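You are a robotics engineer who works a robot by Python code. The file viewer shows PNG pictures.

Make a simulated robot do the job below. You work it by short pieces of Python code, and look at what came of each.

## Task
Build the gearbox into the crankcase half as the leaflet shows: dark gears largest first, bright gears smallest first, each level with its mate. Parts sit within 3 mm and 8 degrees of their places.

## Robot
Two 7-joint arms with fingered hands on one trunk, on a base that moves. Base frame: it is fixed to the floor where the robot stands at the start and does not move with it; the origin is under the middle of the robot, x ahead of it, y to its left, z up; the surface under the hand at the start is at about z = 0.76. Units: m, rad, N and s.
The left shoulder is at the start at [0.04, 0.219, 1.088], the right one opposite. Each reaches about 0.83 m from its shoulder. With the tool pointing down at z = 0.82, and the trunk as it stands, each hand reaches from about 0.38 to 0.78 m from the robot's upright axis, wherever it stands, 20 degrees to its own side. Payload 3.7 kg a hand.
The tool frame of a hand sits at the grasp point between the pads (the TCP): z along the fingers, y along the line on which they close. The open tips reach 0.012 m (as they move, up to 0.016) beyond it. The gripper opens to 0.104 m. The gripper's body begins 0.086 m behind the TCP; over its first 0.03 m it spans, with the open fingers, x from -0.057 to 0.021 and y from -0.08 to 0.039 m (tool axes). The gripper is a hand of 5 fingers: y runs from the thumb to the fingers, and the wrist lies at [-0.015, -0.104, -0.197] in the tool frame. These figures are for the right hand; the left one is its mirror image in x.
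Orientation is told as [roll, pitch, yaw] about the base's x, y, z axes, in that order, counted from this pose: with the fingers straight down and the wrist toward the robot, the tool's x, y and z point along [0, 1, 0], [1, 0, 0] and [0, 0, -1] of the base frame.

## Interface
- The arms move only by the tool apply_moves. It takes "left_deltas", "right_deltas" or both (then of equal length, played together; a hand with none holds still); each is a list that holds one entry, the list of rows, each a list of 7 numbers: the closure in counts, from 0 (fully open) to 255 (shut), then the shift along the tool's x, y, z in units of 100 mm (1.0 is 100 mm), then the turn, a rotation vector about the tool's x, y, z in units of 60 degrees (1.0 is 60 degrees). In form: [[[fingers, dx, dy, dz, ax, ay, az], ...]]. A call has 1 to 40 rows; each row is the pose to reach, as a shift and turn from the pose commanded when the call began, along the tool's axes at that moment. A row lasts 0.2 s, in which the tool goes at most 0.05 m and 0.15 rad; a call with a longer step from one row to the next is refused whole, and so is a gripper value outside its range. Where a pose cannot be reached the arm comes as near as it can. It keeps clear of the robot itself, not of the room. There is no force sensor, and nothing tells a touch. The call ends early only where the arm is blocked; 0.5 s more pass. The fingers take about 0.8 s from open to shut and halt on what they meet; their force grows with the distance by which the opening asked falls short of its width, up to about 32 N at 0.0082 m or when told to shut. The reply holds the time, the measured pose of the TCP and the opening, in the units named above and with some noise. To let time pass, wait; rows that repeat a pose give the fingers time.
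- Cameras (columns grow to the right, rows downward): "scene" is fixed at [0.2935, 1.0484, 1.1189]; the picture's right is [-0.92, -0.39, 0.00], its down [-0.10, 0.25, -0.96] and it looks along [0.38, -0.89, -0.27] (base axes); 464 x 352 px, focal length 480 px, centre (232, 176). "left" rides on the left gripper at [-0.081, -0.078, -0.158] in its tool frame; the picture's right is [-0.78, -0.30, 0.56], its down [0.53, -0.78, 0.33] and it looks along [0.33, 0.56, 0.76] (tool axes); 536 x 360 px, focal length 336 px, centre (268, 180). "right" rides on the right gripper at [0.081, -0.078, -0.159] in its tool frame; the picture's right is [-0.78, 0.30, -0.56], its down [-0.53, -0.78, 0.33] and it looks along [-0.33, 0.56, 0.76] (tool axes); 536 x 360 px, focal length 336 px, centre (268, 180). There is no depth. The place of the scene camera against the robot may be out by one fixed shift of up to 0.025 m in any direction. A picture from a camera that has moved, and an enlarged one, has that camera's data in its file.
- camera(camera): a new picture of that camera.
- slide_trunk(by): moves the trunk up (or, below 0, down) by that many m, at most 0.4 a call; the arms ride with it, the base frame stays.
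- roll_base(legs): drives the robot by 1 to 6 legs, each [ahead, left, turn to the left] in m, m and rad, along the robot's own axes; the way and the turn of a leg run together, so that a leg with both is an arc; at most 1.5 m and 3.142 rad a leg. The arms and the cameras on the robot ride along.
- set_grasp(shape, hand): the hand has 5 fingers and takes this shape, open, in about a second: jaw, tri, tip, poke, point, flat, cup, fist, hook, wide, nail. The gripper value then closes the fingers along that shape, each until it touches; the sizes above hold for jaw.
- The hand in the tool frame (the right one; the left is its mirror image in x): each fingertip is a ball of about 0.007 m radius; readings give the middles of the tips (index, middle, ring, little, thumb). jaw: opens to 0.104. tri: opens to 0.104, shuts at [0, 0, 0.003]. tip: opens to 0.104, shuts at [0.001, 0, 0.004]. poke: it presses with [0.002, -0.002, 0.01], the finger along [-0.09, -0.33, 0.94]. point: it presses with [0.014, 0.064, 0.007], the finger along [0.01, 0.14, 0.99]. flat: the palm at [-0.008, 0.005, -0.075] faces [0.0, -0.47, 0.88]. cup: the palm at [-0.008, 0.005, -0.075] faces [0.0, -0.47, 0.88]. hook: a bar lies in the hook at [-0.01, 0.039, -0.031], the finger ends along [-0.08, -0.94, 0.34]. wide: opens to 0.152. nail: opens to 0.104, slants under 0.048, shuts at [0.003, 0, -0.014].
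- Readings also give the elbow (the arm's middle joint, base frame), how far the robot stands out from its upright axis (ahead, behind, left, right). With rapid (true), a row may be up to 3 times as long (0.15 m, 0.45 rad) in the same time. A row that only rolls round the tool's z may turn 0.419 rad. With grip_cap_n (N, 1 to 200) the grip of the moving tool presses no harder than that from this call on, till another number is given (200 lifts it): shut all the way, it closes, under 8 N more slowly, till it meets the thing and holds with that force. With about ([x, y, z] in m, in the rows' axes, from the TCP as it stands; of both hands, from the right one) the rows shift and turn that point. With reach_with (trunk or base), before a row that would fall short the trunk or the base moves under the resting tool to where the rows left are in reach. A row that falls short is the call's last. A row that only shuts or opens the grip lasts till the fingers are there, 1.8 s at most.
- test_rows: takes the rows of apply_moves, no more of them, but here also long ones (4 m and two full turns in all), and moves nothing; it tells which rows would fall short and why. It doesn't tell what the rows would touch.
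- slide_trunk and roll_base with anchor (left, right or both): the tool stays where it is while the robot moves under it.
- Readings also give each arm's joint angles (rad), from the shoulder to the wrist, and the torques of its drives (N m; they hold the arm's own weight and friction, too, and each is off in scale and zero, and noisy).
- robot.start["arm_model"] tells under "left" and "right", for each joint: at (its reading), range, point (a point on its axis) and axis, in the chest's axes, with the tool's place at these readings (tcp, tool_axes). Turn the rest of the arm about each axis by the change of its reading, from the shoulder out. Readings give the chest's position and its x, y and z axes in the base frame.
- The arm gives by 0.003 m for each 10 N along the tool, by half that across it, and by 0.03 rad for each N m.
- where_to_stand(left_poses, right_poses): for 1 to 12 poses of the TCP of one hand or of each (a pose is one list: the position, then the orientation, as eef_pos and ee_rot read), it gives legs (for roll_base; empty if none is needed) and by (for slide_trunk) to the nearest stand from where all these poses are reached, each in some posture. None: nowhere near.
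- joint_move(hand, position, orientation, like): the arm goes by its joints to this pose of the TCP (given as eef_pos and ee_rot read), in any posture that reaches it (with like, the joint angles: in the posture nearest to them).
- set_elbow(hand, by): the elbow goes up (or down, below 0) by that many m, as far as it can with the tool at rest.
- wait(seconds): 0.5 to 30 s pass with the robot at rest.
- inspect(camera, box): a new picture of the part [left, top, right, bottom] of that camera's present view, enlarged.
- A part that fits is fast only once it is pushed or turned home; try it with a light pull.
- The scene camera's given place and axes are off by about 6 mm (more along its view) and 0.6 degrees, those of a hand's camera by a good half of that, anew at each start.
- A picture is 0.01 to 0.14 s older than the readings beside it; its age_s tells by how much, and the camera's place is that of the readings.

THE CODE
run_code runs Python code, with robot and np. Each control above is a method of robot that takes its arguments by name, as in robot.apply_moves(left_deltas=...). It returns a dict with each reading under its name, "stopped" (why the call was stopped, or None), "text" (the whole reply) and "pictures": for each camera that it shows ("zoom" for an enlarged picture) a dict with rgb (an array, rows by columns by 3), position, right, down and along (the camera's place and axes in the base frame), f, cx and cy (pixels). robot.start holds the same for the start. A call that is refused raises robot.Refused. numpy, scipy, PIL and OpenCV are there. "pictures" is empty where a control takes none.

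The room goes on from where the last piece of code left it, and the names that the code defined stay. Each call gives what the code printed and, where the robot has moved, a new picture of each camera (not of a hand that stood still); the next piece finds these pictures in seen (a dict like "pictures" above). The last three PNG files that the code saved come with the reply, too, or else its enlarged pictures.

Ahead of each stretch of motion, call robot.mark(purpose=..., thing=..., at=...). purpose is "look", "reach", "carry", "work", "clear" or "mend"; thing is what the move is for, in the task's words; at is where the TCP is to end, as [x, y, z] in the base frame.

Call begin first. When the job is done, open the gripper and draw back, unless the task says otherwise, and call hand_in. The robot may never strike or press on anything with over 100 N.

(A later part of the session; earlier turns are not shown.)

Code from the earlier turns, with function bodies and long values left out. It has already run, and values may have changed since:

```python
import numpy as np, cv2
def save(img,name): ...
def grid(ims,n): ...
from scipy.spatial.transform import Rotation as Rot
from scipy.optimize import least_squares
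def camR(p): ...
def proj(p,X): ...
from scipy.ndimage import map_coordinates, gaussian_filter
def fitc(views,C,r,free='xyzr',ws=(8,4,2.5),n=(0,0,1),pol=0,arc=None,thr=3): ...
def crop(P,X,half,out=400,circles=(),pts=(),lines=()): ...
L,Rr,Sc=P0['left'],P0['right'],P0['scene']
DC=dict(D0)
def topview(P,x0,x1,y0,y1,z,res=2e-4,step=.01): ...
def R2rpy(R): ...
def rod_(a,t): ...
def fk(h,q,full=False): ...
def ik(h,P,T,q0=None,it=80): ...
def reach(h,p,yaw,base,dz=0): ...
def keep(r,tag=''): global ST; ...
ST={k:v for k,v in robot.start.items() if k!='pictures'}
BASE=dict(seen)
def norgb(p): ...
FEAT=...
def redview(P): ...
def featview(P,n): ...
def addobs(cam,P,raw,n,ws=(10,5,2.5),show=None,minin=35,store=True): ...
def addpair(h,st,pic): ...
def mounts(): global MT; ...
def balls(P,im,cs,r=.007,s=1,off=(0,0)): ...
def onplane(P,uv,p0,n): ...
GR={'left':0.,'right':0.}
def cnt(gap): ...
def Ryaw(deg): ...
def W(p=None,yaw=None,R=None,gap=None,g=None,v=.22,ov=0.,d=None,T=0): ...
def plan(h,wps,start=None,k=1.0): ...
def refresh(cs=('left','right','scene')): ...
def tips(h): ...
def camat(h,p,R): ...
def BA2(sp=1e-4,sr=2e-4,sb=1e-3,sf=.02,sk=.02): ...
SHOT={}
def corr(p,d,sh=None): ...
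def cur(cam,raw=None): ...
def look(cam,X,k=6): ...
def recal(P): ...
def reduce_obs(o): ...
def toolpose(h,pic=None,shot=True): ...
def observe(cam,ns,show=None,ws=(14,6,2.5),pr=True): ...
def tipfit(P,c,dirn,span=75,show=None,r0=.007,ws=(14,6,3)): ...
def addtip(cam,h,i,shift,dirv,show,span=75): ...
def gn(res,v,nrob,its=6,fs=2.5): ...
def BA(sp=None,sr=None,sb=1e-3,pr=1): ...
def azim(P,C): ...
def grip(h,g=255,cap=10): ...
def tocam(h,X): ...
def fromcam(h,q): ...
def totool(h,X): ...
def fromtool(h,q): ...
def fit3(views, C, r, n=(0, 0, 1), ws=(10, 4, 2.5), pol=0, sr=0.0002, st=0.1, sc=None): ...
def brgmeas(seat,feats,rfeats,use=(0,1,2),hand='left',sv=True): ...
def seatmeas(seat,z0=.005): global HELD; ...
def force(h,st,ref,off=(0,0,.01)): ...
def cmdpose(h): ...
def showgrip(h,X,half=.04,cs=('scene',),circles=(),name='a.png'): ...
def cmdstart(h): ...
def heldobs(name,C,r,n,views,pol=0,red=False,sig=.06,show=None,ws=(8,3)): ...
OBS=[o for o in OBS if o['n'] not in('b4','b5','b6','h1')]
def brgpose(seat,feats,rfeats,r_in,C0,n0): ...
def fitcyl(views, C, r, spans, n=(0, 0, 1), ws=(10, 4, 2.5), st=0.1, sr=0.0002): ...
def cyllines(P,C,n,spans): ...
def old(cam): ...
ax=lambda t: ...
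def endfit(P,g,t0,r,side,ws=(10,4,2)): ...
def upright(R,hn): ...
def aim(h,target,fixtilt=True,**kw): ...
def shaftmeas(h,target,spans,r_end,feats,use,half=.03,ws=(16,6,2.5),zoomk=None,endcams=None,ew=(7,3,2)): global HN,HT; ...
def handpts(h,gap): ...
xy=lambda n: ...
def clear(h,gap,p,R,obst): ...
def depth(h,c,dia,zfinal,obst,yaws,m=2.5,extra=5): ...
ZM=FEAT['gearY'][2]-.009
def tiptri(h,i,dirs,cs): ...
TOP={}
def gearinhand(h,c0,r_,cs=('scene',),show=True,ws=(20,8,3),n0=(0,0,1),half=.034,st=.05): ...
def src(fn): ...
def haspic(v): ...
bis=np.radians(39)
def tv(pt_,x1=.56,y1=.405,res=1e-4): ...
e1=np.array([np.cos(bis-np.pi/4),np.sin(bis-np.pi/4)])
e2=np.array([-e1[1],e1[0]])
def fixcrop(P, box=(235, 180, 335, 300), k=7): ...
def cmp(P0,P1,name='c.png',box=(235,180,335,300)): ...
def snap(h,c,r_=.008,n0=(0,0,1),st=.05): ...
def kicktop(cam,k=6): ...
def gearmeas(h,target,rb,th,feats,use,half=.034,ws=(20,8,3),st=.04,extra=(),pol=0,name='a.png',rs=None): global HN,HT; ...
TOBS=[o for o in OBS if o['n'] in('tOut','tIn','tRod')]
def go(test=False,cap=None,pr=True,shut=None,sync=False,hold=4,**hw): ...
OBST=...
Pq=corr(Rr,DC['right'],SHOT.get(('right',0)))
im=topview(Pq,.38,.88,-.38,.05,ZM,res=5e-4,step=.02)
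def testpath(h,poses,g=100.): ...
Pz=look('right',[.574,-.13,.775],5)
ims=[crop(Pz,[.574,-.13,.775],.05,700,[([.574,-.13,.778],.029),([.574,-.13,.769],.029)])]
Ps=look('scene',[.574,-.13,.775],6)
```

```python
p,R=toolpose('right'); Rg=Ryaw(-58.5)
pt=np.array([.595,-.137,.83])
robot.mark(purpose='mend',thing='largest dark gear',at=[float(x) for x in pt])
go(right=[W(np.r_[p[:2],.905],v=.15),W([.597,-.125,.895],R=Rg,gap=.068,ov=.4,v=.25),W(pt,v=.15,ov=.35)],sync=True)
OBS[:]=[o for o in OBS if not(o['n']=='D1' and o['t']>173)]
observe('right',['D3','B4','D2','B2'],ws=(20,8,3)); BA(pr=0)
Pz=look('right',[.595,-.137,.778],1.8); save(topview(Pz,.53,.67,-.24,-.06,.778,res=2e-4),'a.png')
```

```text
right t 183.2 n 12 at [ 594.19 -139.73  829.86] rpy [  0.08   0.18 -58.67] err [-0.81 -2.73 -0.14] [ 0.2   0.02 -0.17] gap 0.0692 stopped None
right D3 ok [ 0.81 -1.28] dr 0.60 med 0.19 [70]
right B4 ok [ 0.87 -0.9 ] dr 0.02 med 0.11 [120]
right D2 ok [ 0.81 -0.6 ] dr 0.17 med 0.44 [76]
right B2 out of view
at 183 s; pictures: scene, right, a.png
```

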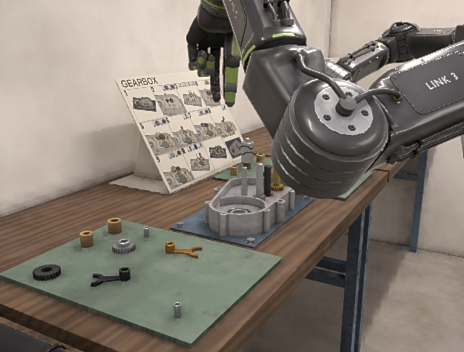

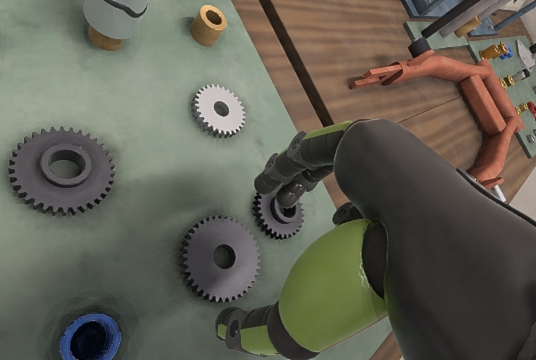

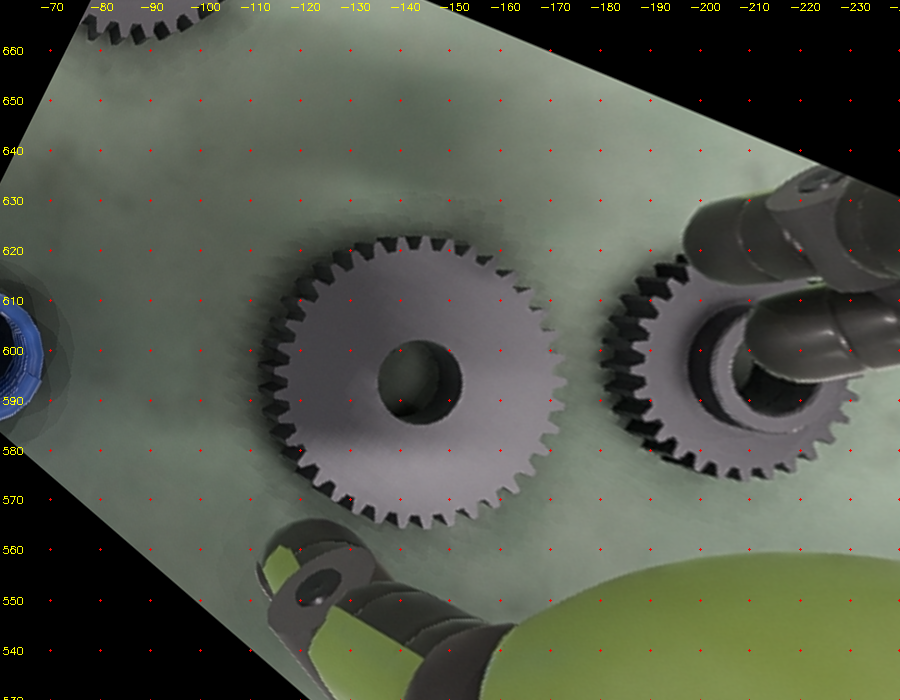

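```python
g=fitc([look('right',[.5936,-.144,.778],5)],[.5936,-.144,.778],.0085,free='xy',ws=(20,8,3)); print(g['C']*1000,g['med']); D1=g['C']
def edgefit(P,a,b,z=None,w=.004,N=30,show=None):
    """fit the mat's top edge near the line a-b (mat on the left of a->b) by its green/brown change"""
    z=ZM if z is None else z; a=np.array(a);b=np.array(b); t=(b-a)/np.linalg.norm(b-a); nrm=np.array([-t[1],t[0]]); s=np.arange(-w,w,5e-5); out=[]
    I=P['rgb'].astype(float); G=gaussian_filter(I,(.7,.7,0))
    for u in np.linspace(0,1,N):
        q=a+(b-a)*u; X=np.c_[q+s[:,None]*nrm,np.full(len(s),z)]; uv=proj(P,X)-.5
        if uv.min()<1 or uv[:,0].max()>I.shape[1]-2 or uv[:,1].max()>I.shape[0]-2: continue
        v=gaussian_filter(map_coordinates(G[...,1],[uv[:,1],uv[:,0]],order=1),3); d=np.gradient(v); i=np.argmax(d[5:-5])+5; out.append((u*np.linalg.norm(b-a),s[i],d[i]))
    o=np.array(out); c=least_squares(lambda c:c[0]+c[1]*o[:,0]-o[:,1],[np.median(o[:,1]),0],loss='cauchy',f_scale=1e-4,x_scale=[1e-4,1e-3]).x
    print('  edge off %.2f slope %.2f deg med %.2f n %d'%(c[0]*1000,np.degrees(c[1]),1000*np.median(np.abs(c[0]+c[1]*o[:,0]-o[:,1])),len(o)))
    t2=t+c[1]*nrm; return a+c[0]*nrm,t2/np.linalg.norm(t2)
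Pz=look('right',[.66,-.28,ZM],2.5); LR=edgefit(Pz,[.655,-.281],[.74,-.2903])
Pz2=look('right',[.5,-.264,ZM],4); save(grid([Pz['rgb'],Pz2['rgb']],2),'a.png')
LF=edgefit(Pq,[.472,-.02],[.452,-.2]); LR0=edgefit(Pq,[.59,-.274],[.70,-.286])
def cross2(L1,L2): s=np.linalg.solve(np.c_[L1[1],-L2[1]],L2[0]-L1[0]); return L1[0]+s[0]*L1[1]
print(cross2(LR,LF)*1000,cross2(LR0,LF)*1000,np.degrees(np.arctan2(LR[1][1],LR[1][0])),np.degrees(np.arctan2(-LF[1][1],-LF[1][0])))
```

```text
[ 593.4823 -144.0531  778.    ] 0.1548301406717611
  edge off -3.25 slope 0.13 deg med 0.06 n 29
  edge off -0.48 slope -0.13 deg med 0.03 n 30
  edge off -0.47 slope -0.09 deg med 0.06 n 30
[ 444.1225 -261.6734] [ 444.4959 -258.3792] -6.1146592784670775 83.53268365534124
at 183 s; pictures: a.png
```

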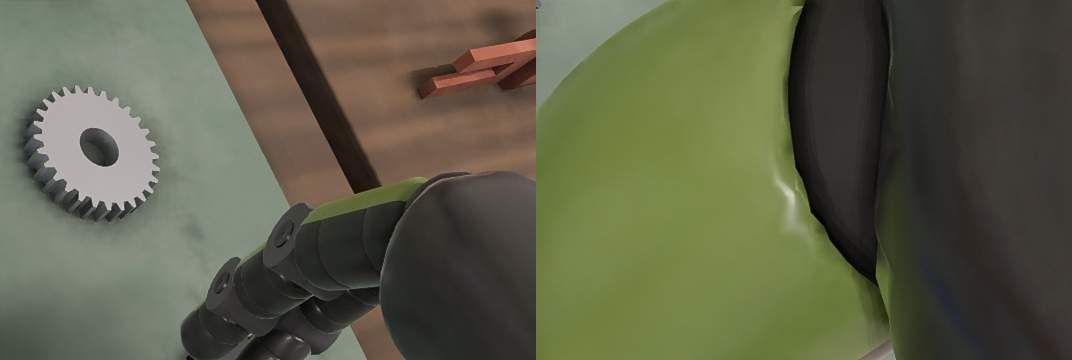

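```python
CR=np.array([.4465,-.2619]); R1=Ryaw(-38)
pt=np.r_[D1[:2]-(R1@np.array([0,-.001,0]))[:2],.7798]
robot.mark(purpose='mend',thing='largest dark gear',at=[float(x) for x in pt])
go(right=[W(np.r_[pt[:2],.803],R=R1,gap=.063,v=.12),W(pt,T=.6,ov=.4)],sync=True,shut='right',cap=3,hold=3)
observe('right',['B4','D2'],ws=(20,8,3)); BA(pr=0)
S=[]; f=snap('right',D1,.0085,st=.02); print(toolpose('right')[0]*1000,cmdpose('right')*1000)
```

```text
right t 186.5 n 6 at [ 593.72 -146.99  780.71] rpy [ -0.11   0.2  -38.17] err [-0.55 -2.32  0.91] [ 0.04  0.23 -0.17] gap 0.0478 stopped None
right B4 ok [-1.49  0.06] dr -0.02 med 0.13 [120]
right D2 ok [-1.58 -0.36] dr 0.01 med 0.33 [88]
C [ 592.5899 -143.4646  778.2103] dia 17.00 tilt [0.0488 0.2793] [np.float64(0.16)] in hand [ 1.1453 -3.5288  3.0232]
   t 186.5 [[9.0, 27.8, 3.6], [-9.2, 28.3, 4.4], [0.2, -37.2, 3.1]] 0.0478
[ 594.668  -146.5477  781.2234] [-0.2518  1.9046 -1.2032]
at 187 s; pictures: scene, right, 1125_zoom.png, 1126_zoom.png, 1127_zoom.png
```

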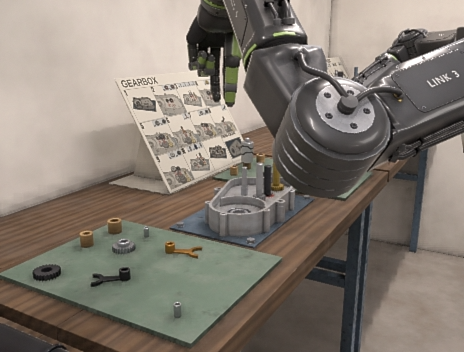

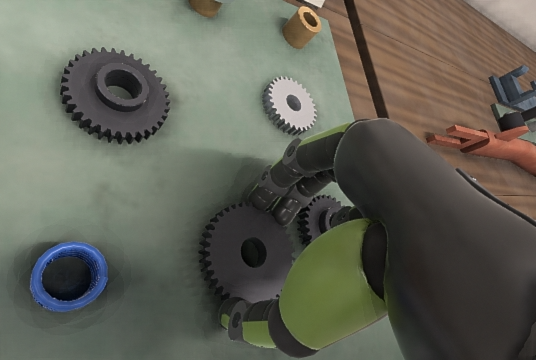

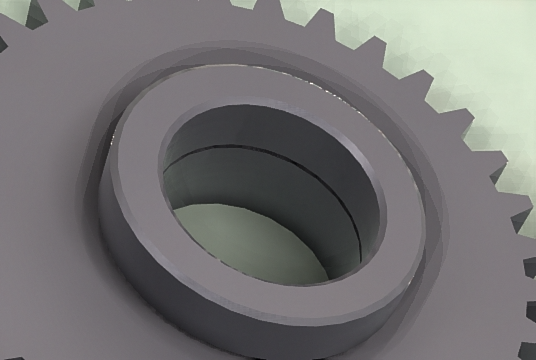

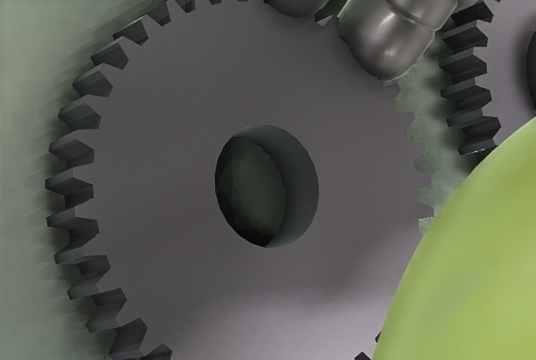

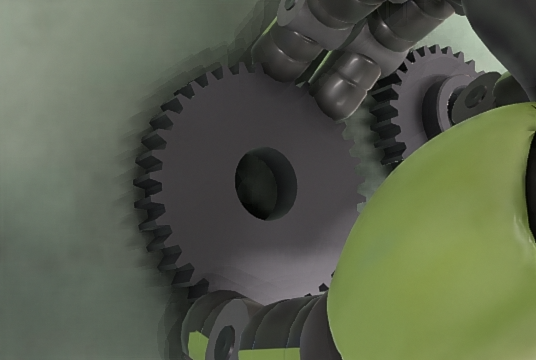

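```python
HG=totool('right',f['C']); HG[2]=0
eb=np.array([np.cos(bis),np.sin(bis)]); gt=CR+.0135*np.sqrt(2)*eb
pt=np.r_[gt-(Rg@HG)[:2],.7797]
robot.mark(purpose='mend',thing='largest dark gear',at=[float(x) for x in pt])
pl=go(right=[W([.548,-.158,.7797],R=Ryaw(-44),v=.1),W(pt,R=Rg,v=.13,ov=.6)],sync=True,test=True); print(np.round([q[0][:2]*1000 for q in pl['right'][1]]).tolist())
go(right=[W([.548,-.158,.7797],R=Ryaw(-44),v=.1),W(pt,R=Rg,v=.13,ov=.6)],sync=True)
def cornerview(h,C0,rb,Cn,E1,E2,ztop=.778,half=.06,rcol=.0155,k=None):
    c0=np.array(C0,float); c0[2]=ztop
    g=fitc([look(h,c0,4)],c0,rb,free='xy',ws=(40,16,6,3)); Pg=look(h,c0,k or 1.7)
    x0,x1,y0,y1=c0[0]-half,c0[0]+half,c0[1]-half,c0[1]+half; res=half*2/900
    im=topview(Pg,x0,x1,y0,y1,ZM,res=res); tv=lambda q:(int((y1-q[1])/res),int((x1-q[0])/res))
    for e in (E1,E2): cv2.line(im,tv(Cn),tv(Cn+e*.1),(255,255,0),1)
    cv2.circle(im,tv(g['C']),int(rcol/res),(0,255,255),1); cv2.circle(im,tv(g['C']),int(rb/res),(0,255,255),1)
    for t in tips(h)[[0,1,4]]: cv2.circle(im,tv(t),int(.0065/res),(255,0,255),1)
    save(im,'a.png'); d_=g['C'][:2]-Cn
    print('gear',np.round(g['C']*1000,2),'med %.2f'%g['med'],'inside',np.round([d_@E1*1000,d_@E2*1000],1),'in hand',np.round(totool(h,g['C'])*1000,2),'tips inside',np.round([[(t[:2]-Cn)@E1*1000,(t[:2]-Cn)@E2*1000] for t in tips(h)[[0,1,4]]],1).tolist())
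    return g['C'],Pg
gc,Pg=cornerview('right',fromtool('right',HG),.0085,CR,e1,e2,rcol=.0265)
```

```text
9 rows every row is in reach
[[586.0, -147.0], [567.0, -154.0], [543.0, -167.0], [525.0, -183.0], [509.0, -201.0], [492.0, -220.0], [477.0, -237.0], [466.0, -249.0], [462.0, -253.0]]
right t 188.6 n 9 at [ 462.12 -257.16  779.89] rpy [  0.2   -0.03 -58.07] err [-0.08 -3.66  0.19] [ 0.08 -0.18  0.43] gap 0.048 stopped None
gear [ 461.71 -253.17  778.  ] med 0.34 inside [14.2 10.3] in hand [ 1.75 -3.6   1.9 ] tips inside [[39.2, -10.0], [24.7, -21.1], [-7.7, 35.8]]
at 189 s; pictures: scene, right, a.png
```

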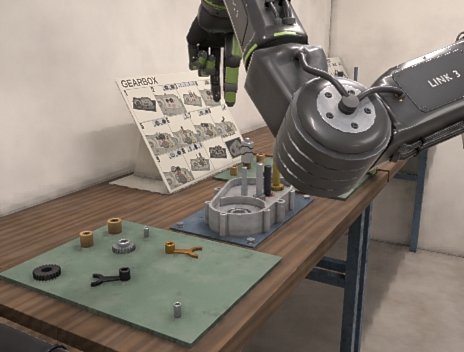

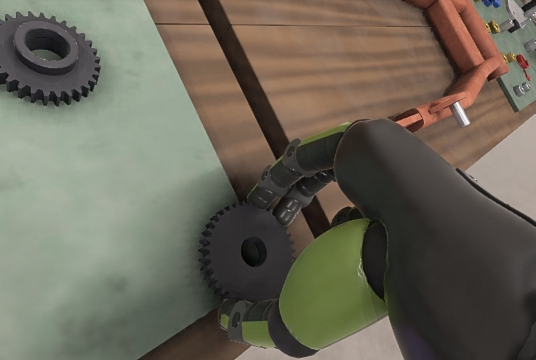

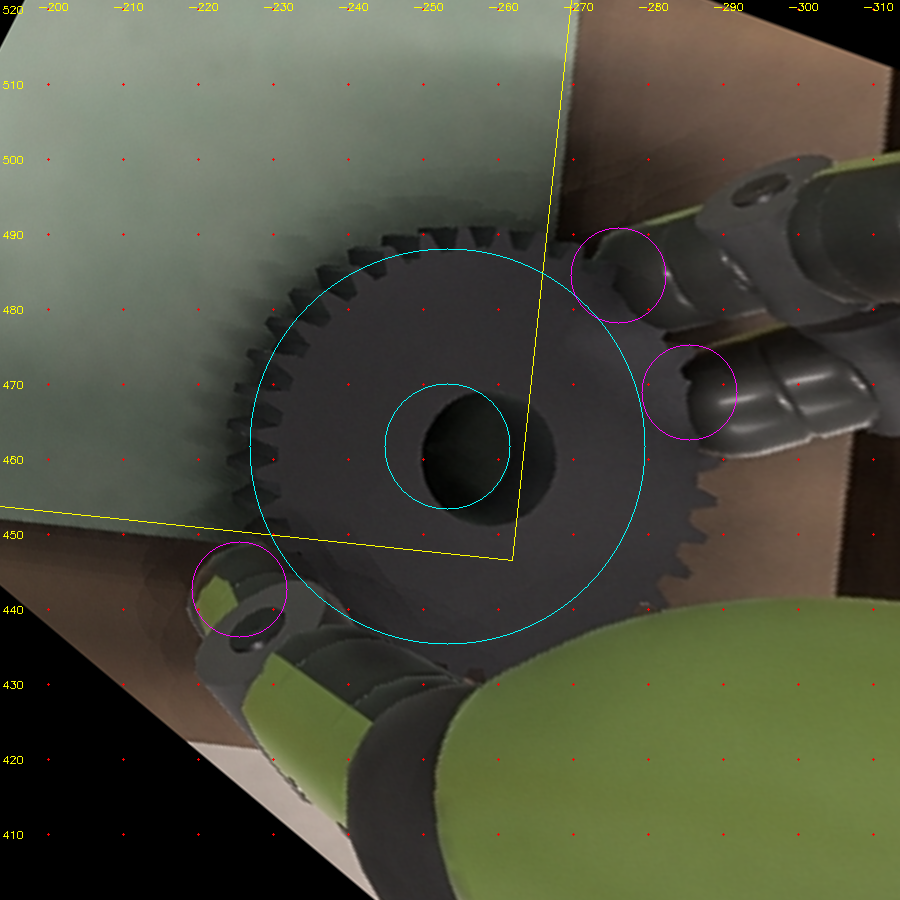

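```python
p,R=toolpose('right'); d=np.r_[-.002*e1,0]; pc,_=cmdstart('right'); print((pc-p)*1000)
gc2=gc+d; p2=np.r_[gc2[:2]-(Rg@np.array([0,-.001,0]))[:2],.7750]
robot.mark(purpose='reach',thing='largest dark gear',at=[float(x) for x in p2])
go(right=[W(p+d+[0,0,0],R=Rg,T=.4),W(gap=.060,T=.4),W(p2,T=.5,ov=.4)],sync=True)
gc,Pg=cornerview('right',gc2,.0085,CR,e1,e2,rcol=.0265); print(cmdpose('right')*1000)
```

```text
[ 0.1992  3.5436 -0.8337]
right t 190.8 n 7 at [ 460.08 -257.28  775.14] rpy [  0.23   0.04 -58.59] err [-0.16 -3.47  0.14] [ 0.16 -0.17 -0.09] gap 0.0603 stopped None
gear [ 459.93 -255.86  778.  ] med 0.24 inside [12.7  7.4] in hand [ 0.62 -1.3  -2.85] tips inside [[42.1, -18.5], [28.8, -29.0], [-10.6, 36.3]]
[ 0.3837  3.7387 -0.1915]
at 191 s; pictures: scene, right, a.png
```

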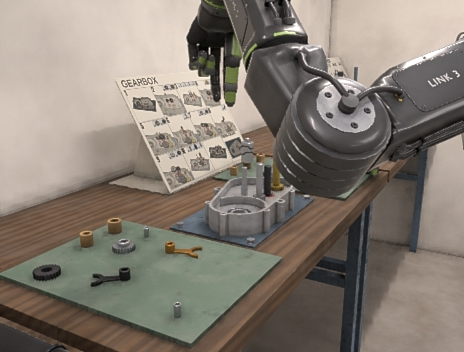

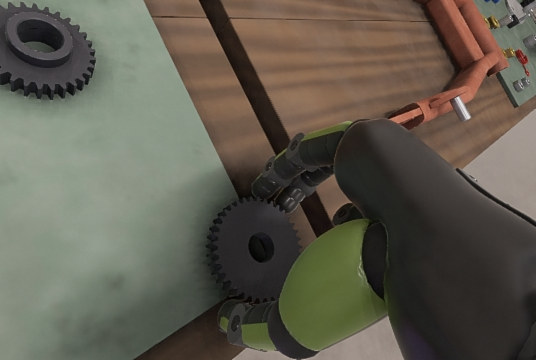

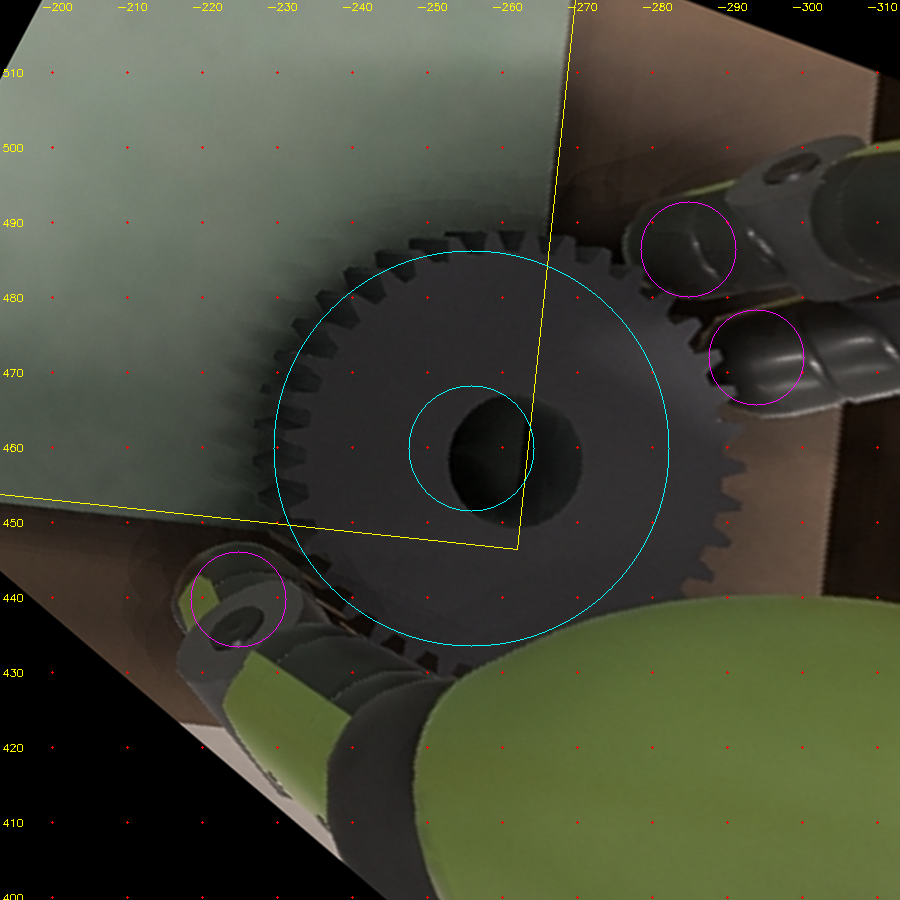

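```python
def shut(h,cap,hold=4):
    r=keep(robot.apply_moves(**{h+'_deltas':[[[255.,0,0,0,0,0,0]]*(1+hold)]},grip_cap_n=cap),'grip'); GR[h]=255.; refresh(('left','right')); addpair(h,ST,BASE[h])
    print('t',ST['time_s'],'gap',ST[h+'_finger_gap'],r['stopped'])
shut('right',10,4)
S=[]; f=snap('right',gc,.0085,st=.03)
V=showgrip('right',f['C'],.045,cs=(),circles=[(f['C'],.0085,f['n'])])
```

```text
t 192.7 gap 0.0463 None
C [ 459.3768 -255.2247  777.8945] dia 17.00 tilt [-0.0731 -0.1035] [np.float64(0.17)] in hand [ 0.0264 -2.0098 -2.9277]
   t 192.7 [[9.5, 29.1, 3.5], [-9.3, 28.8, 3.9], [-0.6, -33.8, 2.8]] 0.0463
at 193 s; pictures: scene, right, a.png
```

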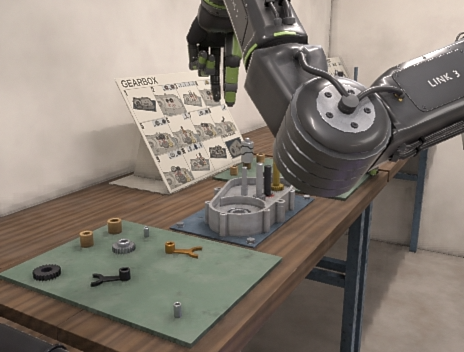

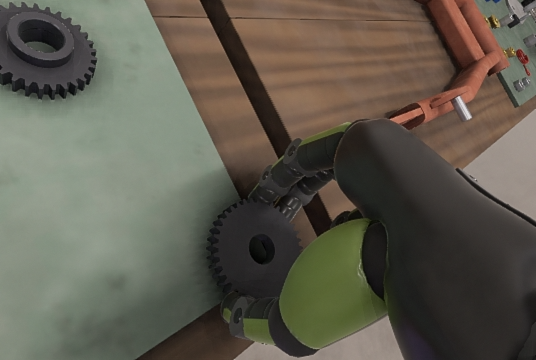

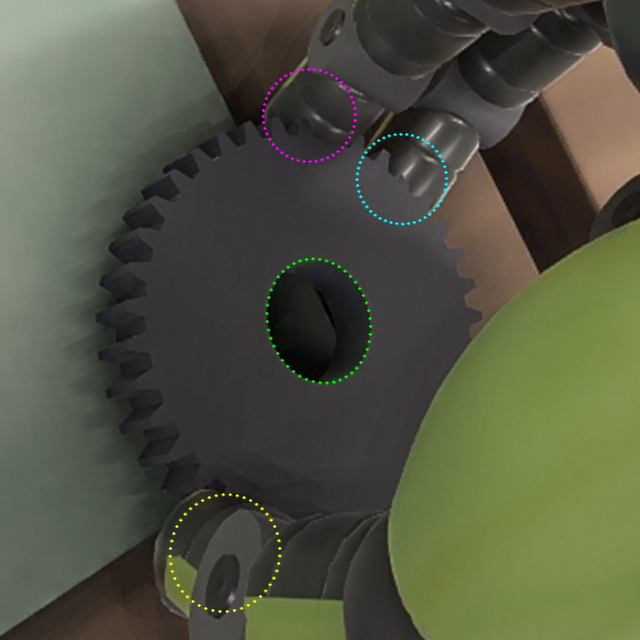

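```python
HG=totool('right',f['C'])
robot.mark(purpose='carry',thing='largest dark gear',at=[.622,.11,.872])
go(right=[W(d=[.002,.002,.016],T=.5),W([.555,-.15,.812],R=Ryaw(-45),v=.15,ov=.4)],sync=True)
f=snap('right',fromtool('right',HG),.0085,st=.05)
cmp(S[0],S[1],box=(185,175,320,325))
```

```text
right t 194.9 n 9 at [ 556.93 -153.77  811.72] rpy [ -0.45  -0.03 -45.01] err [ 1.93 -3.77 -0.28] [-0.34  0.3  -0.01] gap 0.046 stopped None
C [ 555.5351 -151.5755  815.3079] dia 17.00 tilt [0.8504 0.8482] [np.float64(0.13)] in hand [ 0.5352 -2.5357 -3.5958]
   t 194.9 [[8.7, 27.9, 4.0], [-9.3, 28.8, 3.9], [-0.6, -33.8, 2.8]] 0.046
at 195 s; pictures: scene, right, c.png
```

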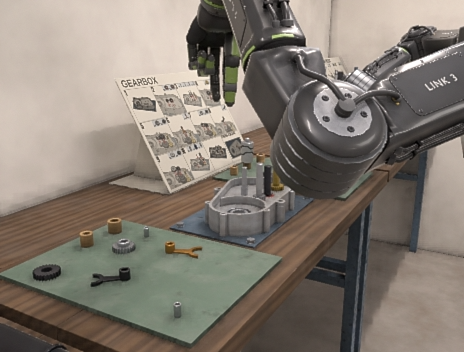

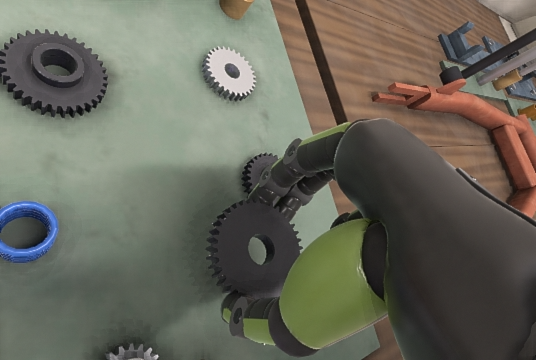

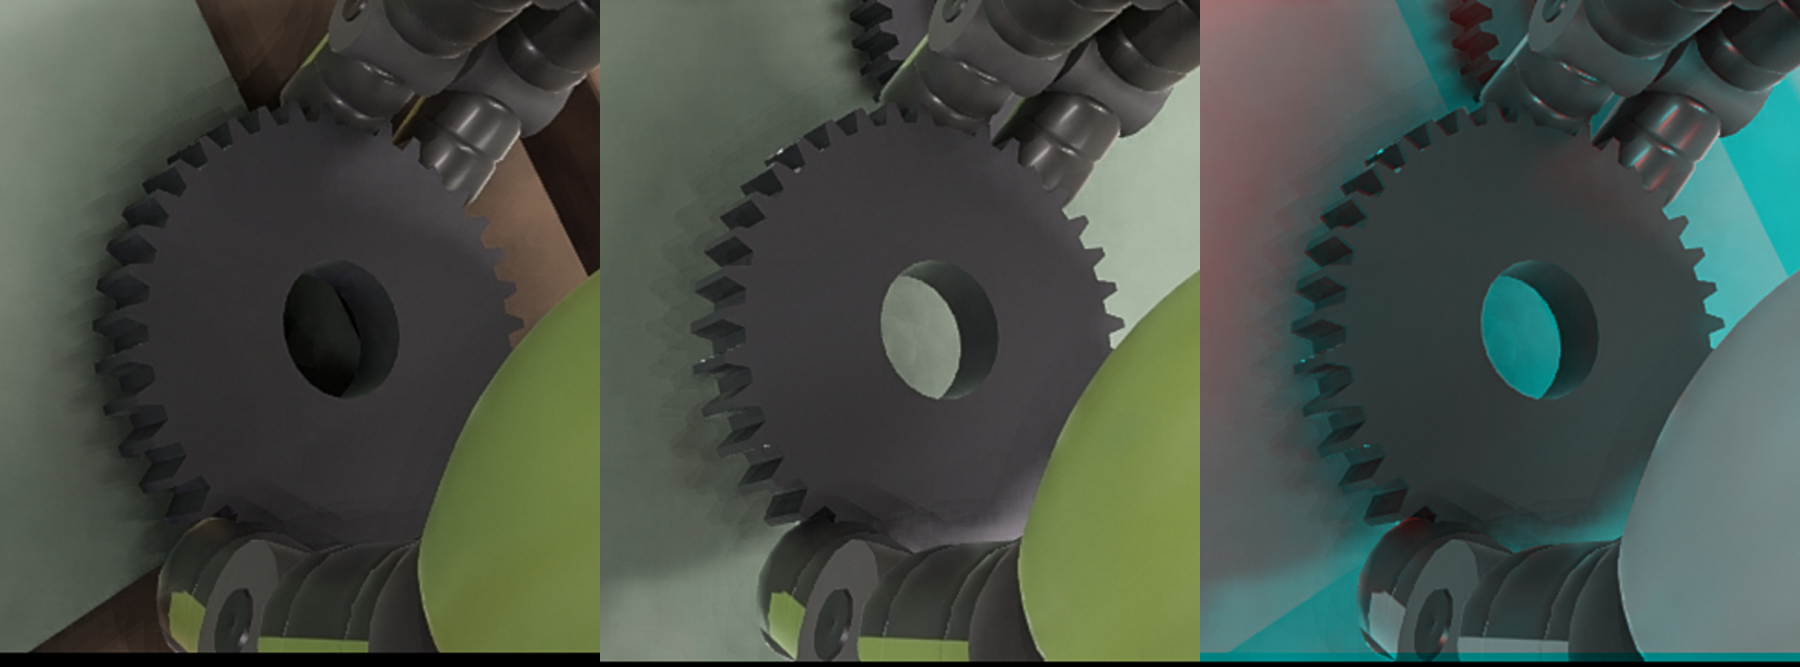

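```python
HT=totool('right',f['C']-f['n']*.009); HN=toolpose('right')[1].T@f['n']; print(HT*1000,HN)
def lowest(h,target,yaws,gaps,obst,m=2.5,zmin=792):
    o=[]
    for y in yaws:
        R=upright(Ryaw(y),HN); z=890
        while z>zmin and min(clear(h,g_,np.r_[target[:2]*1000,z-1]-R@HT*1000,R,obst) for g_ in gaps)>m: z-=1
        o.append('%d:%d'%(y,z))
    print(h,*o)
lowest('right',TOP['out'],range(-60,61,5),(46,54),OBST)
```

```text
[ 0.4177 -2.5407  5.4035] [ 0.0131  0.0006 -0.9999]
right -60:863 -55:846 -50:846 -45:846 -40:845 -35:844 -30:843 -25:842 -20:841 -15:841 -10:841 -5:843 0:854 5:857 10:858 15:857 20:854 25:854 30:857 35:858 40:858 45:856 50:876 55:878 60:879
at 195 s; pictures: none, as the robot has not moved
```

```python
Rp=upright(Ryaw(-15),HN); pt=TOP['out']+[0,0,.008]-Rp@HT
wr=[W([.59,-.07,.897],R=Ryaw(-32),v=.17),W(np.r_[pt[:2],.90],R=Rp,ov=.65,v=.2),W(pt,v=.07,ov=.1,T=.5)]
pl=go(right=wr,test=True,sync=True); print(np.round([q[0]*1000 for q in pl['right'][1]]).tolist())
robot.mark(purpose='carry',thing='largest dark gear',at=[float(x) for x in pt])
go(right=wr,sync=True)
f,V=gearmeas('right',TOP['out'],.0085,.009,{'right':['dowF'],'left':[]},['right','left'],half=.045,rs=.0072)
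```

```text
14 rows every row is in reach
[[557.0, -145.0, 816.0], [563.0, -132.0, 830.0], [571.0, -111.0, 849.0], [582.0, -76.0, 869.0], [594.0, -35.0, 886.0], [603.0, 5.0, 897.0], [610.0, 39.0, 899.0], [616.0, 70.0, 899.0], [620.0, 94.0, 900.0], [623.0, 108.0, 900.0], [623.0, 110.0, 896.0], [623.0, 110.0, 886.0], [623.0, 110.0, 875.0], [623.0, 110.0, 870.0]]
right t 198.7 n 14 at [623.93 106.63 872.55] rpy [  0.98  -0.35 -15.17] err [ 0.85 -3.38  2.43] [ 0.14 -0.36 -0.17] gap 0.0449 stopped None
   right alone [ 1.05 -3.09 10.39] [-0.1 -1.7] [np.float64(0.14)]
   left alone [ 0.71 -3.95 10.43] [-0.5 -0.8] [np.float64(0.16)]
underside-target [ 0.43 -2.08 12.1 ] tilt [ 0.15 -1.69] dia 16.88 [np.float64(0.2), np.float64(1.23)] in hand [ 1.31 -3.32  3.73] was [ 0.42 -2.54  5.4 ]
at 199 s; pictures: scene, right, a.png
```

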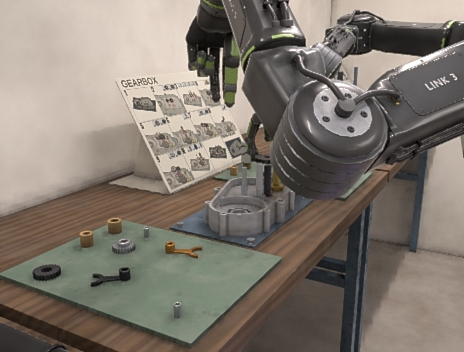

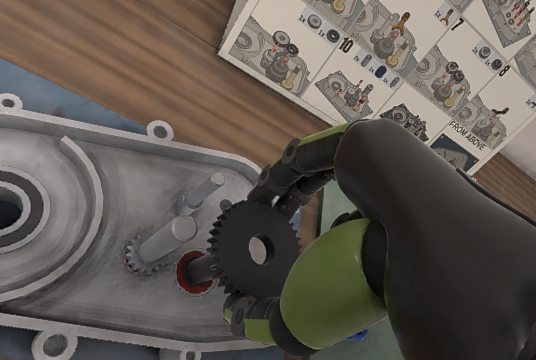

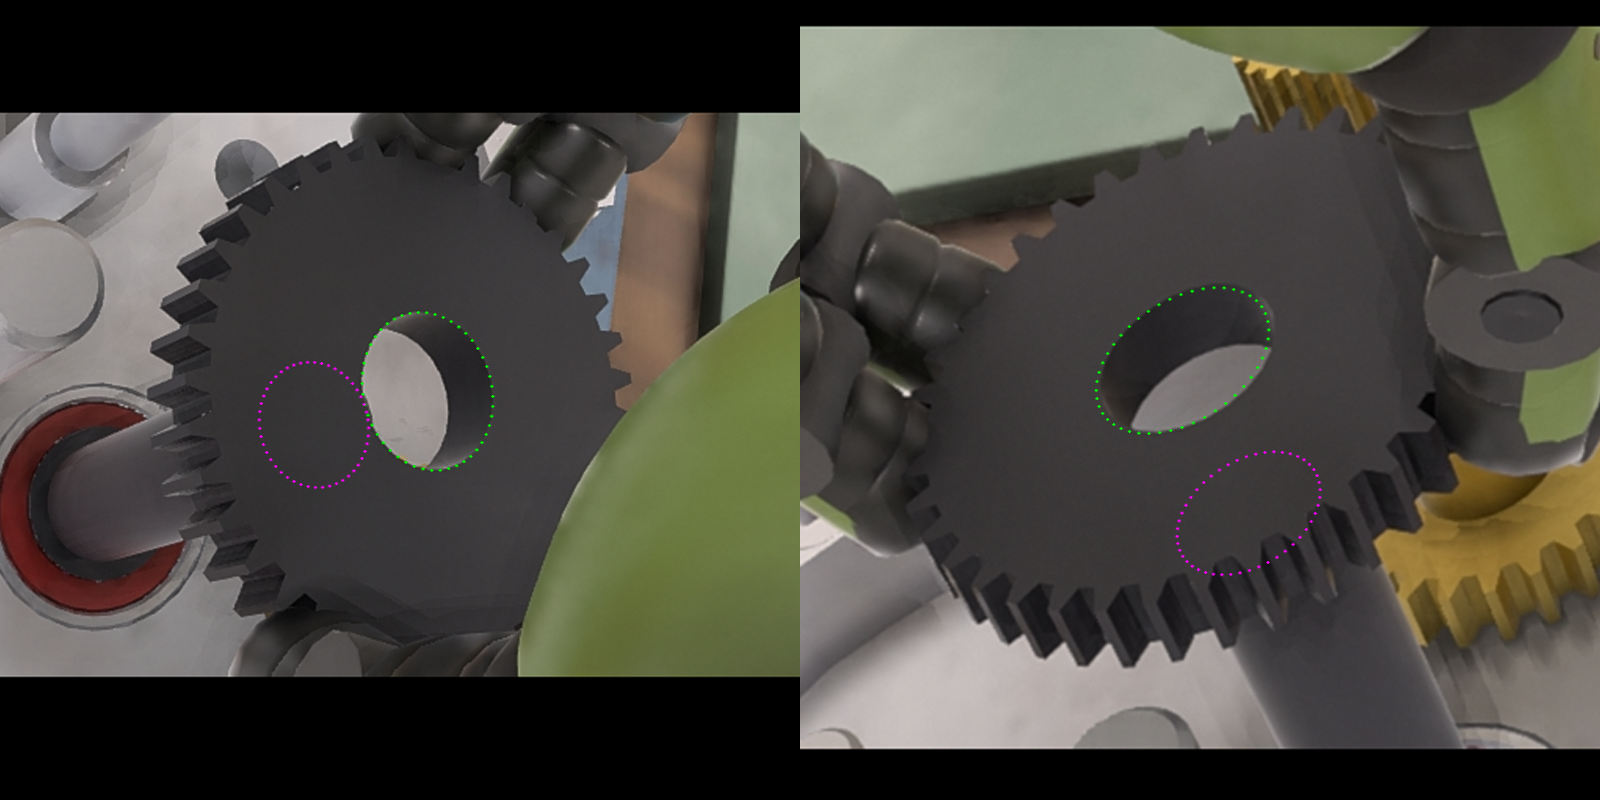

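```python
TOPR={'in':.0057,'out':.0072,'rod':.0039}; TOPN={'in':'tIn','out':'tOut','rod':'tRod'}
def topobs(cam,key,rng=.003,show=None,store=True,pr=False):
    n_=TOPN[key]; C=FEAT[n_][:3]; r_=TOPR[key]; B=cur(cam); uv=proj(B,C)
    if not(5<uv[0]<B['cx']*2-5 and 5<uv[1]<B['cy']*2-5): return None
    d=np.linalg.norm(C-B['position']); P=look(cam,C,min(6,max(2,70/(r_*B['f']/d)))); a=np.radians(azim(P,C))
    I=gaussian_filter(P['rgb'].astype(float).mean(2),.8); gy,gx=np.gradient(I)
    cur_=[(C,r_,np.linspace(0,2*np.pi,72,endpoint=False)),(C-[0,0,.001],r_+.001,a+np.linspace(-1.5,1.5,36))]
    cp=lambda c,r,th:c+r*np.c_[np.cos(th),np.sin(th),0*th]
    A=np.vstack([proj(P,cp(c,r,th)) for c,r,th in cur_]); T=np.vstack([proj(P,cp(c,r,th+1e-3)) for c,r,th in cur_])-A
    for s in(-1,1):
        q=C+(r_+.001)*np.array([np.cos(a+s*np.pi/2),np.sin(a+s*np.pi/2),0])-np.linspace(.0015,.008,14)[:,None]*[0,0,1]; u=proj(P,q); A=np.vstack([A,u]); T=np.vstack([T,proj(P,q-[0,0,1e-4])-u])
    N=np.c_[T[:,1],-T[:,0]]; N/=np.linalg.norm(N,axis=1,keepdims=True)
    def sc(S):
        Q=A[None]+S[:,None]-.5; co=[Q[...,1],Q[...,0]]
        return np.sqrt(np.abs(map_coordinates(gx,co,order=1)*N[:,0]+map_coordinates(gy,co,order=1)*N[:,1])).mean(1)
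    w=rng*P['f']/d; S=np.stack(np.meshgrid(np.arange(-w,w,1.),np.arange(-w,w,1.)),-1).reshape(-1,2); v=sc(S); s=S[v.argmax()]
    S=s+np.stack(np.meshgrid(*[np.arange(-1.2,1.21,.15)]*2),-1).reshape(-1,2); v2=sc(S); s=S[v2.argmax()]; q=v2.max()/np.median(v); ok=q>1.6
    uv=proj(P,C)+s
    if pr: print(cam,key,'shift mm',np.round(s*d/P['f']*1000,2),'q %.2f'%q)
    if ok and store: OBS.append(dict(cam=cam,raw=norgb(P['raw']),n=n_,t=ST['time_s'],uv=uv,ang=FEAT[n_][3]/d*(1+DC[cam][6]),R=camR(P['raw']),sig=.08))
    if show is not None:
        im=P['rgb'].copy()
        for x in A+s: cv2.circle(im,tuple(int(c) for c in (x-.5)*16),10,(0,255,0),-1,cv2.LINE_AA,4)
        h_=int(r_*2.2*P['f']/d); u0,v0=int(uv[0]),int(uv[1]); im=cv2.resize(np.pad(im,((h_,h_),(h_,h_),(0,0)))[v0:v0+2*h_,u0:u0+2*h_],(220,220)); cv2.putText(im,'%s %s %.1f'%(cam[0],key,q),(3,14),0,.45,(255,255,0),1); show.append(im)
    return uv
for k,n_ in TOPN.items(): FEAT[n_]=np.r_[TOP[k],TOPR[k]]
OBS+= [o for o in TOBS if o['cam']=='right' and o['t']>160]
sh_=[]
observe('left',['dowF','dowN','crankI'],pr=False,ws=(20,8,3))
for c in('left','right','scene'):
    for k in('in','rod'): topobs(c,k,show=sh_,pr=True)
save(grid(sh_,6),'b.png')
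BA(pr=1); print({k:np.round(FEAT[n_]*1000,2) for k,n_ in TOPN.items()})
```

```text
left in shift mm [ 0.68 -1.5 ] q 2.79
left rod shift mm [ 0.51 -1.49] q 2.78
right in shift mm [0.14 0.26] q 2.62
right rod shift mm [0.21 0.13] q 4.27
scene in shift mm [0.22 0.02] q 1.71
scene rod shift mm [0.08 0.03] q 1.91
cost 237.0 n 339 base [0.7365 0.3877 1.0466]
left [-3.78 -1.14 -6.07 -0.61 -2.23 -1.84 -1.89] sd [0.26 0.24 0.42 0.55 0.5  0.42 1.21]
right [ 1.76 -3.58  4.22 -5.47  1.96  5.74  1.52] sd [0.28 0.28 0.45 0.62 0.61 0.47 1.26]
scene [-8.54  5.29  5.86 -4.37 -1.09 -2.05 -2.35] sd [0.54 0.51 2.48 0.37 0.51 0.44 2.64]
('left', 198.7) [-0.23  0.9   0.5  -0.31 -0.06  0.07]
('right', 198.7) [-0.31 -0.15  0.17  0.01 -0.07 -0.  ]
rms mm 0.053 [('left', 'crankI', 85.0, array([0.12, 0.36])), ('right', 'dowN', 94.3, array([-0.03,  0.26])), ('left', 'dowN', 144.8, array([-0.26,  0.04])), ('left', 'dowN', 146.9, array([-0.34,  0.06]))]
{'in': array([624.95, 150.47, 870.65,   5.67]), 'out': array([620.65, 111.15, 856.69,   7.17]), 'rod': array([666.67, 129.78, 852.82,   3.91])}
at 199 s; pictures: b.png
```

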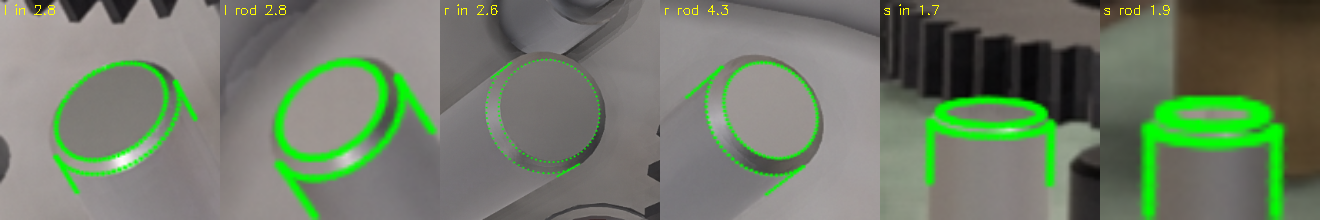

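```python
TOP['out']=np.array([.62063,.11107,.8567]); TOP['in']=FEAT['tIn'][:3].copy(); TOP['rod']=FEAT['tRod'][:3].copy()
def calib(feats,tops):
    for c,fs in feats.items():
        if fs and not any(o['cam']==c and o['t']==ST['time_s'] and o['n'] in fs for o in OBS[-40:]): observe(c,fs,ws=(20,8,3),pr=False)
    for c,ks in tops.items():
        for k in ks:
            if not any(o['cam']==c and o['t']==ST['time_s'] and o['n']==TOPN[k] for o in OBS[-40:]): topobs(c,k)
    BA(pr=0); print('   used',[(o['cam'][0],o['n']) for o in OBS if o['t']==ST['time_s']])
f,V=gearmeas('right',TOP['out'],.0085,.009,{},['right','left'],half=.045,rs=.0072)
```

```text
right alone [ 1.27 -2.95 10.22] [-0.1 -1.7] [np.float64(0.15)]
   left alone [ 3.07 -6.67  5.85] [-0.8 -0. ] [np.float64(0.22)]
underside-target [ 1.82 -3.99  8.65] tilt [-0.44 -1.05] dia 17.08 [np.float64(0.21), np.float64(0.17)] in hand [-0.35 -1.7   6.94] was [ 1.31 -3.32  3.73]
at 199 s; pictures: a.png
```

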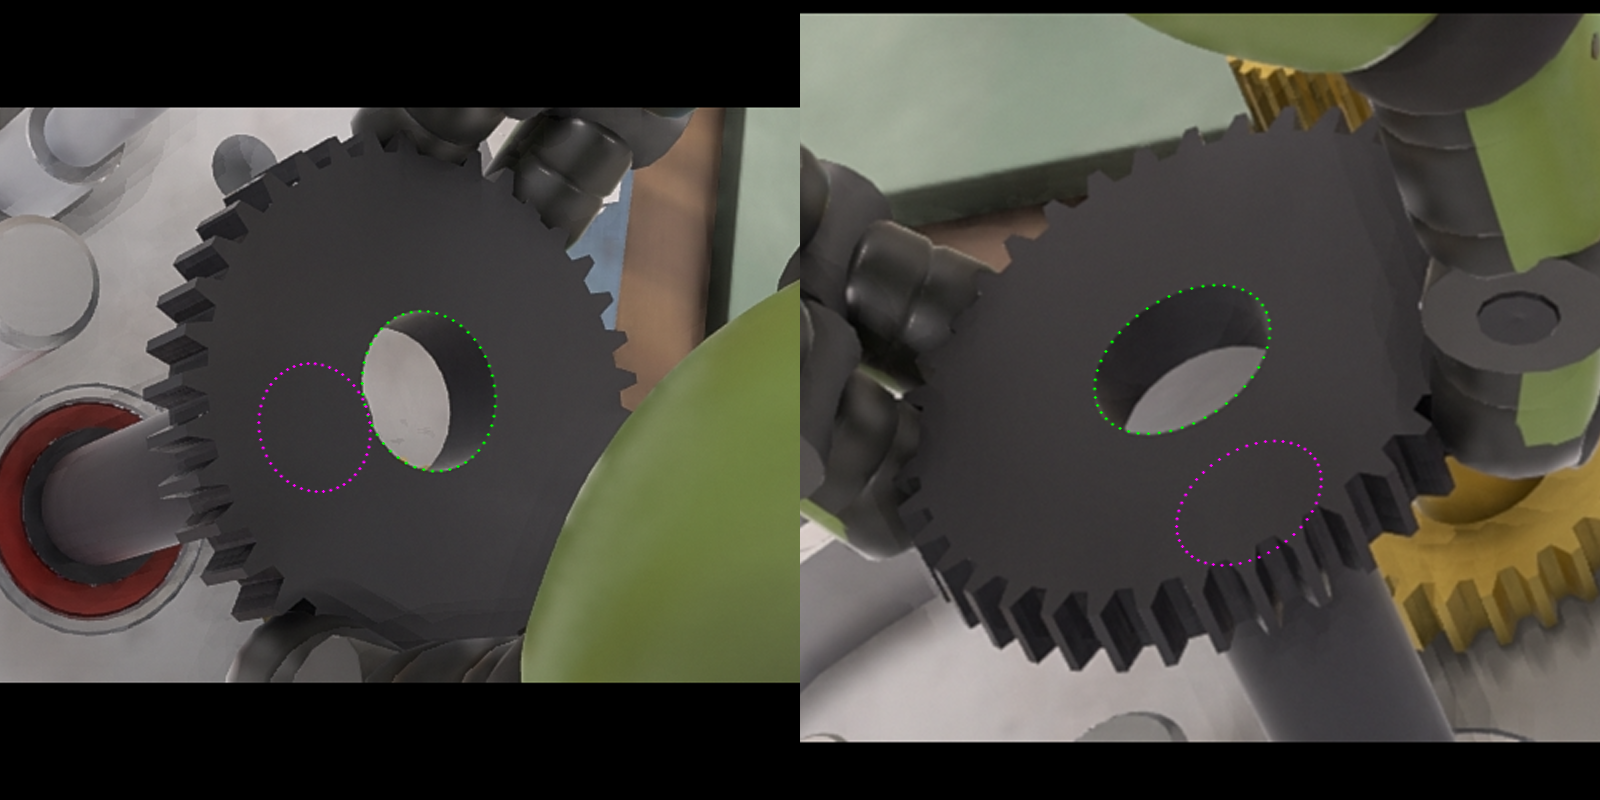

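```python
w=aim('right',TOP['out']+[0,0,.003],T=.5)
robot.mark(purpose='carry',thing='largest dark gear',at=[float(x) for x in w['p']])
go(right=[w])
CALR=({'right':['dowF'],'left':['dowF','dowN','crankI']},{'left':['in','rod'],'right':['in','rod']})
calib(*CALR)
f,V=gearmeas('right',TOP['out'],.0085,.009,{},['right','left'],half=.036,rs=.0072)
Ps=look('scene',f['C'],6); save(crop(Ps,f['C']-[0,0,.008],.045,700,[(f['C'],.029,f['n']),(f['C']-f['n']*.009,.029,f['n']),(TOP['out'],.0072)]),'b.png')
```

```text
right t 199.8 n 3 at [622.26 112.14 865.89] rpy [ -0.09   0.12 -15.25] err [-0.08  1.15 -0.75] [ 0.14  0.29 -0.08] gap 0.0454 stopped None
   used [('r', 'dowF'), ('l', 'dowF'), ('l', 'dowN'), ('l', 'crankI'), ('l', 'tIn'), ('l', 'tRod'), ('r', 'tIn'), ('r', 'tRod')]
   right alone [-0.7   0.21  2.22] [0.5 0.7] [np.float64(0.14)]
   left alone [ 2.66 -6.97 -5.88] [ 2.2 -2.1] [np.float64(0.14)]
underside-target [-0.64  0.18  2.14] tilt [0.36 0.58] dia 16.99 [np.float64(0.17), np.float64(0.2)] in hand [-0.79 -1.54  7.49] was [-0.35 -1.7   6.94]
at 200 s; pictures: scene, right, a.png, b.png
```

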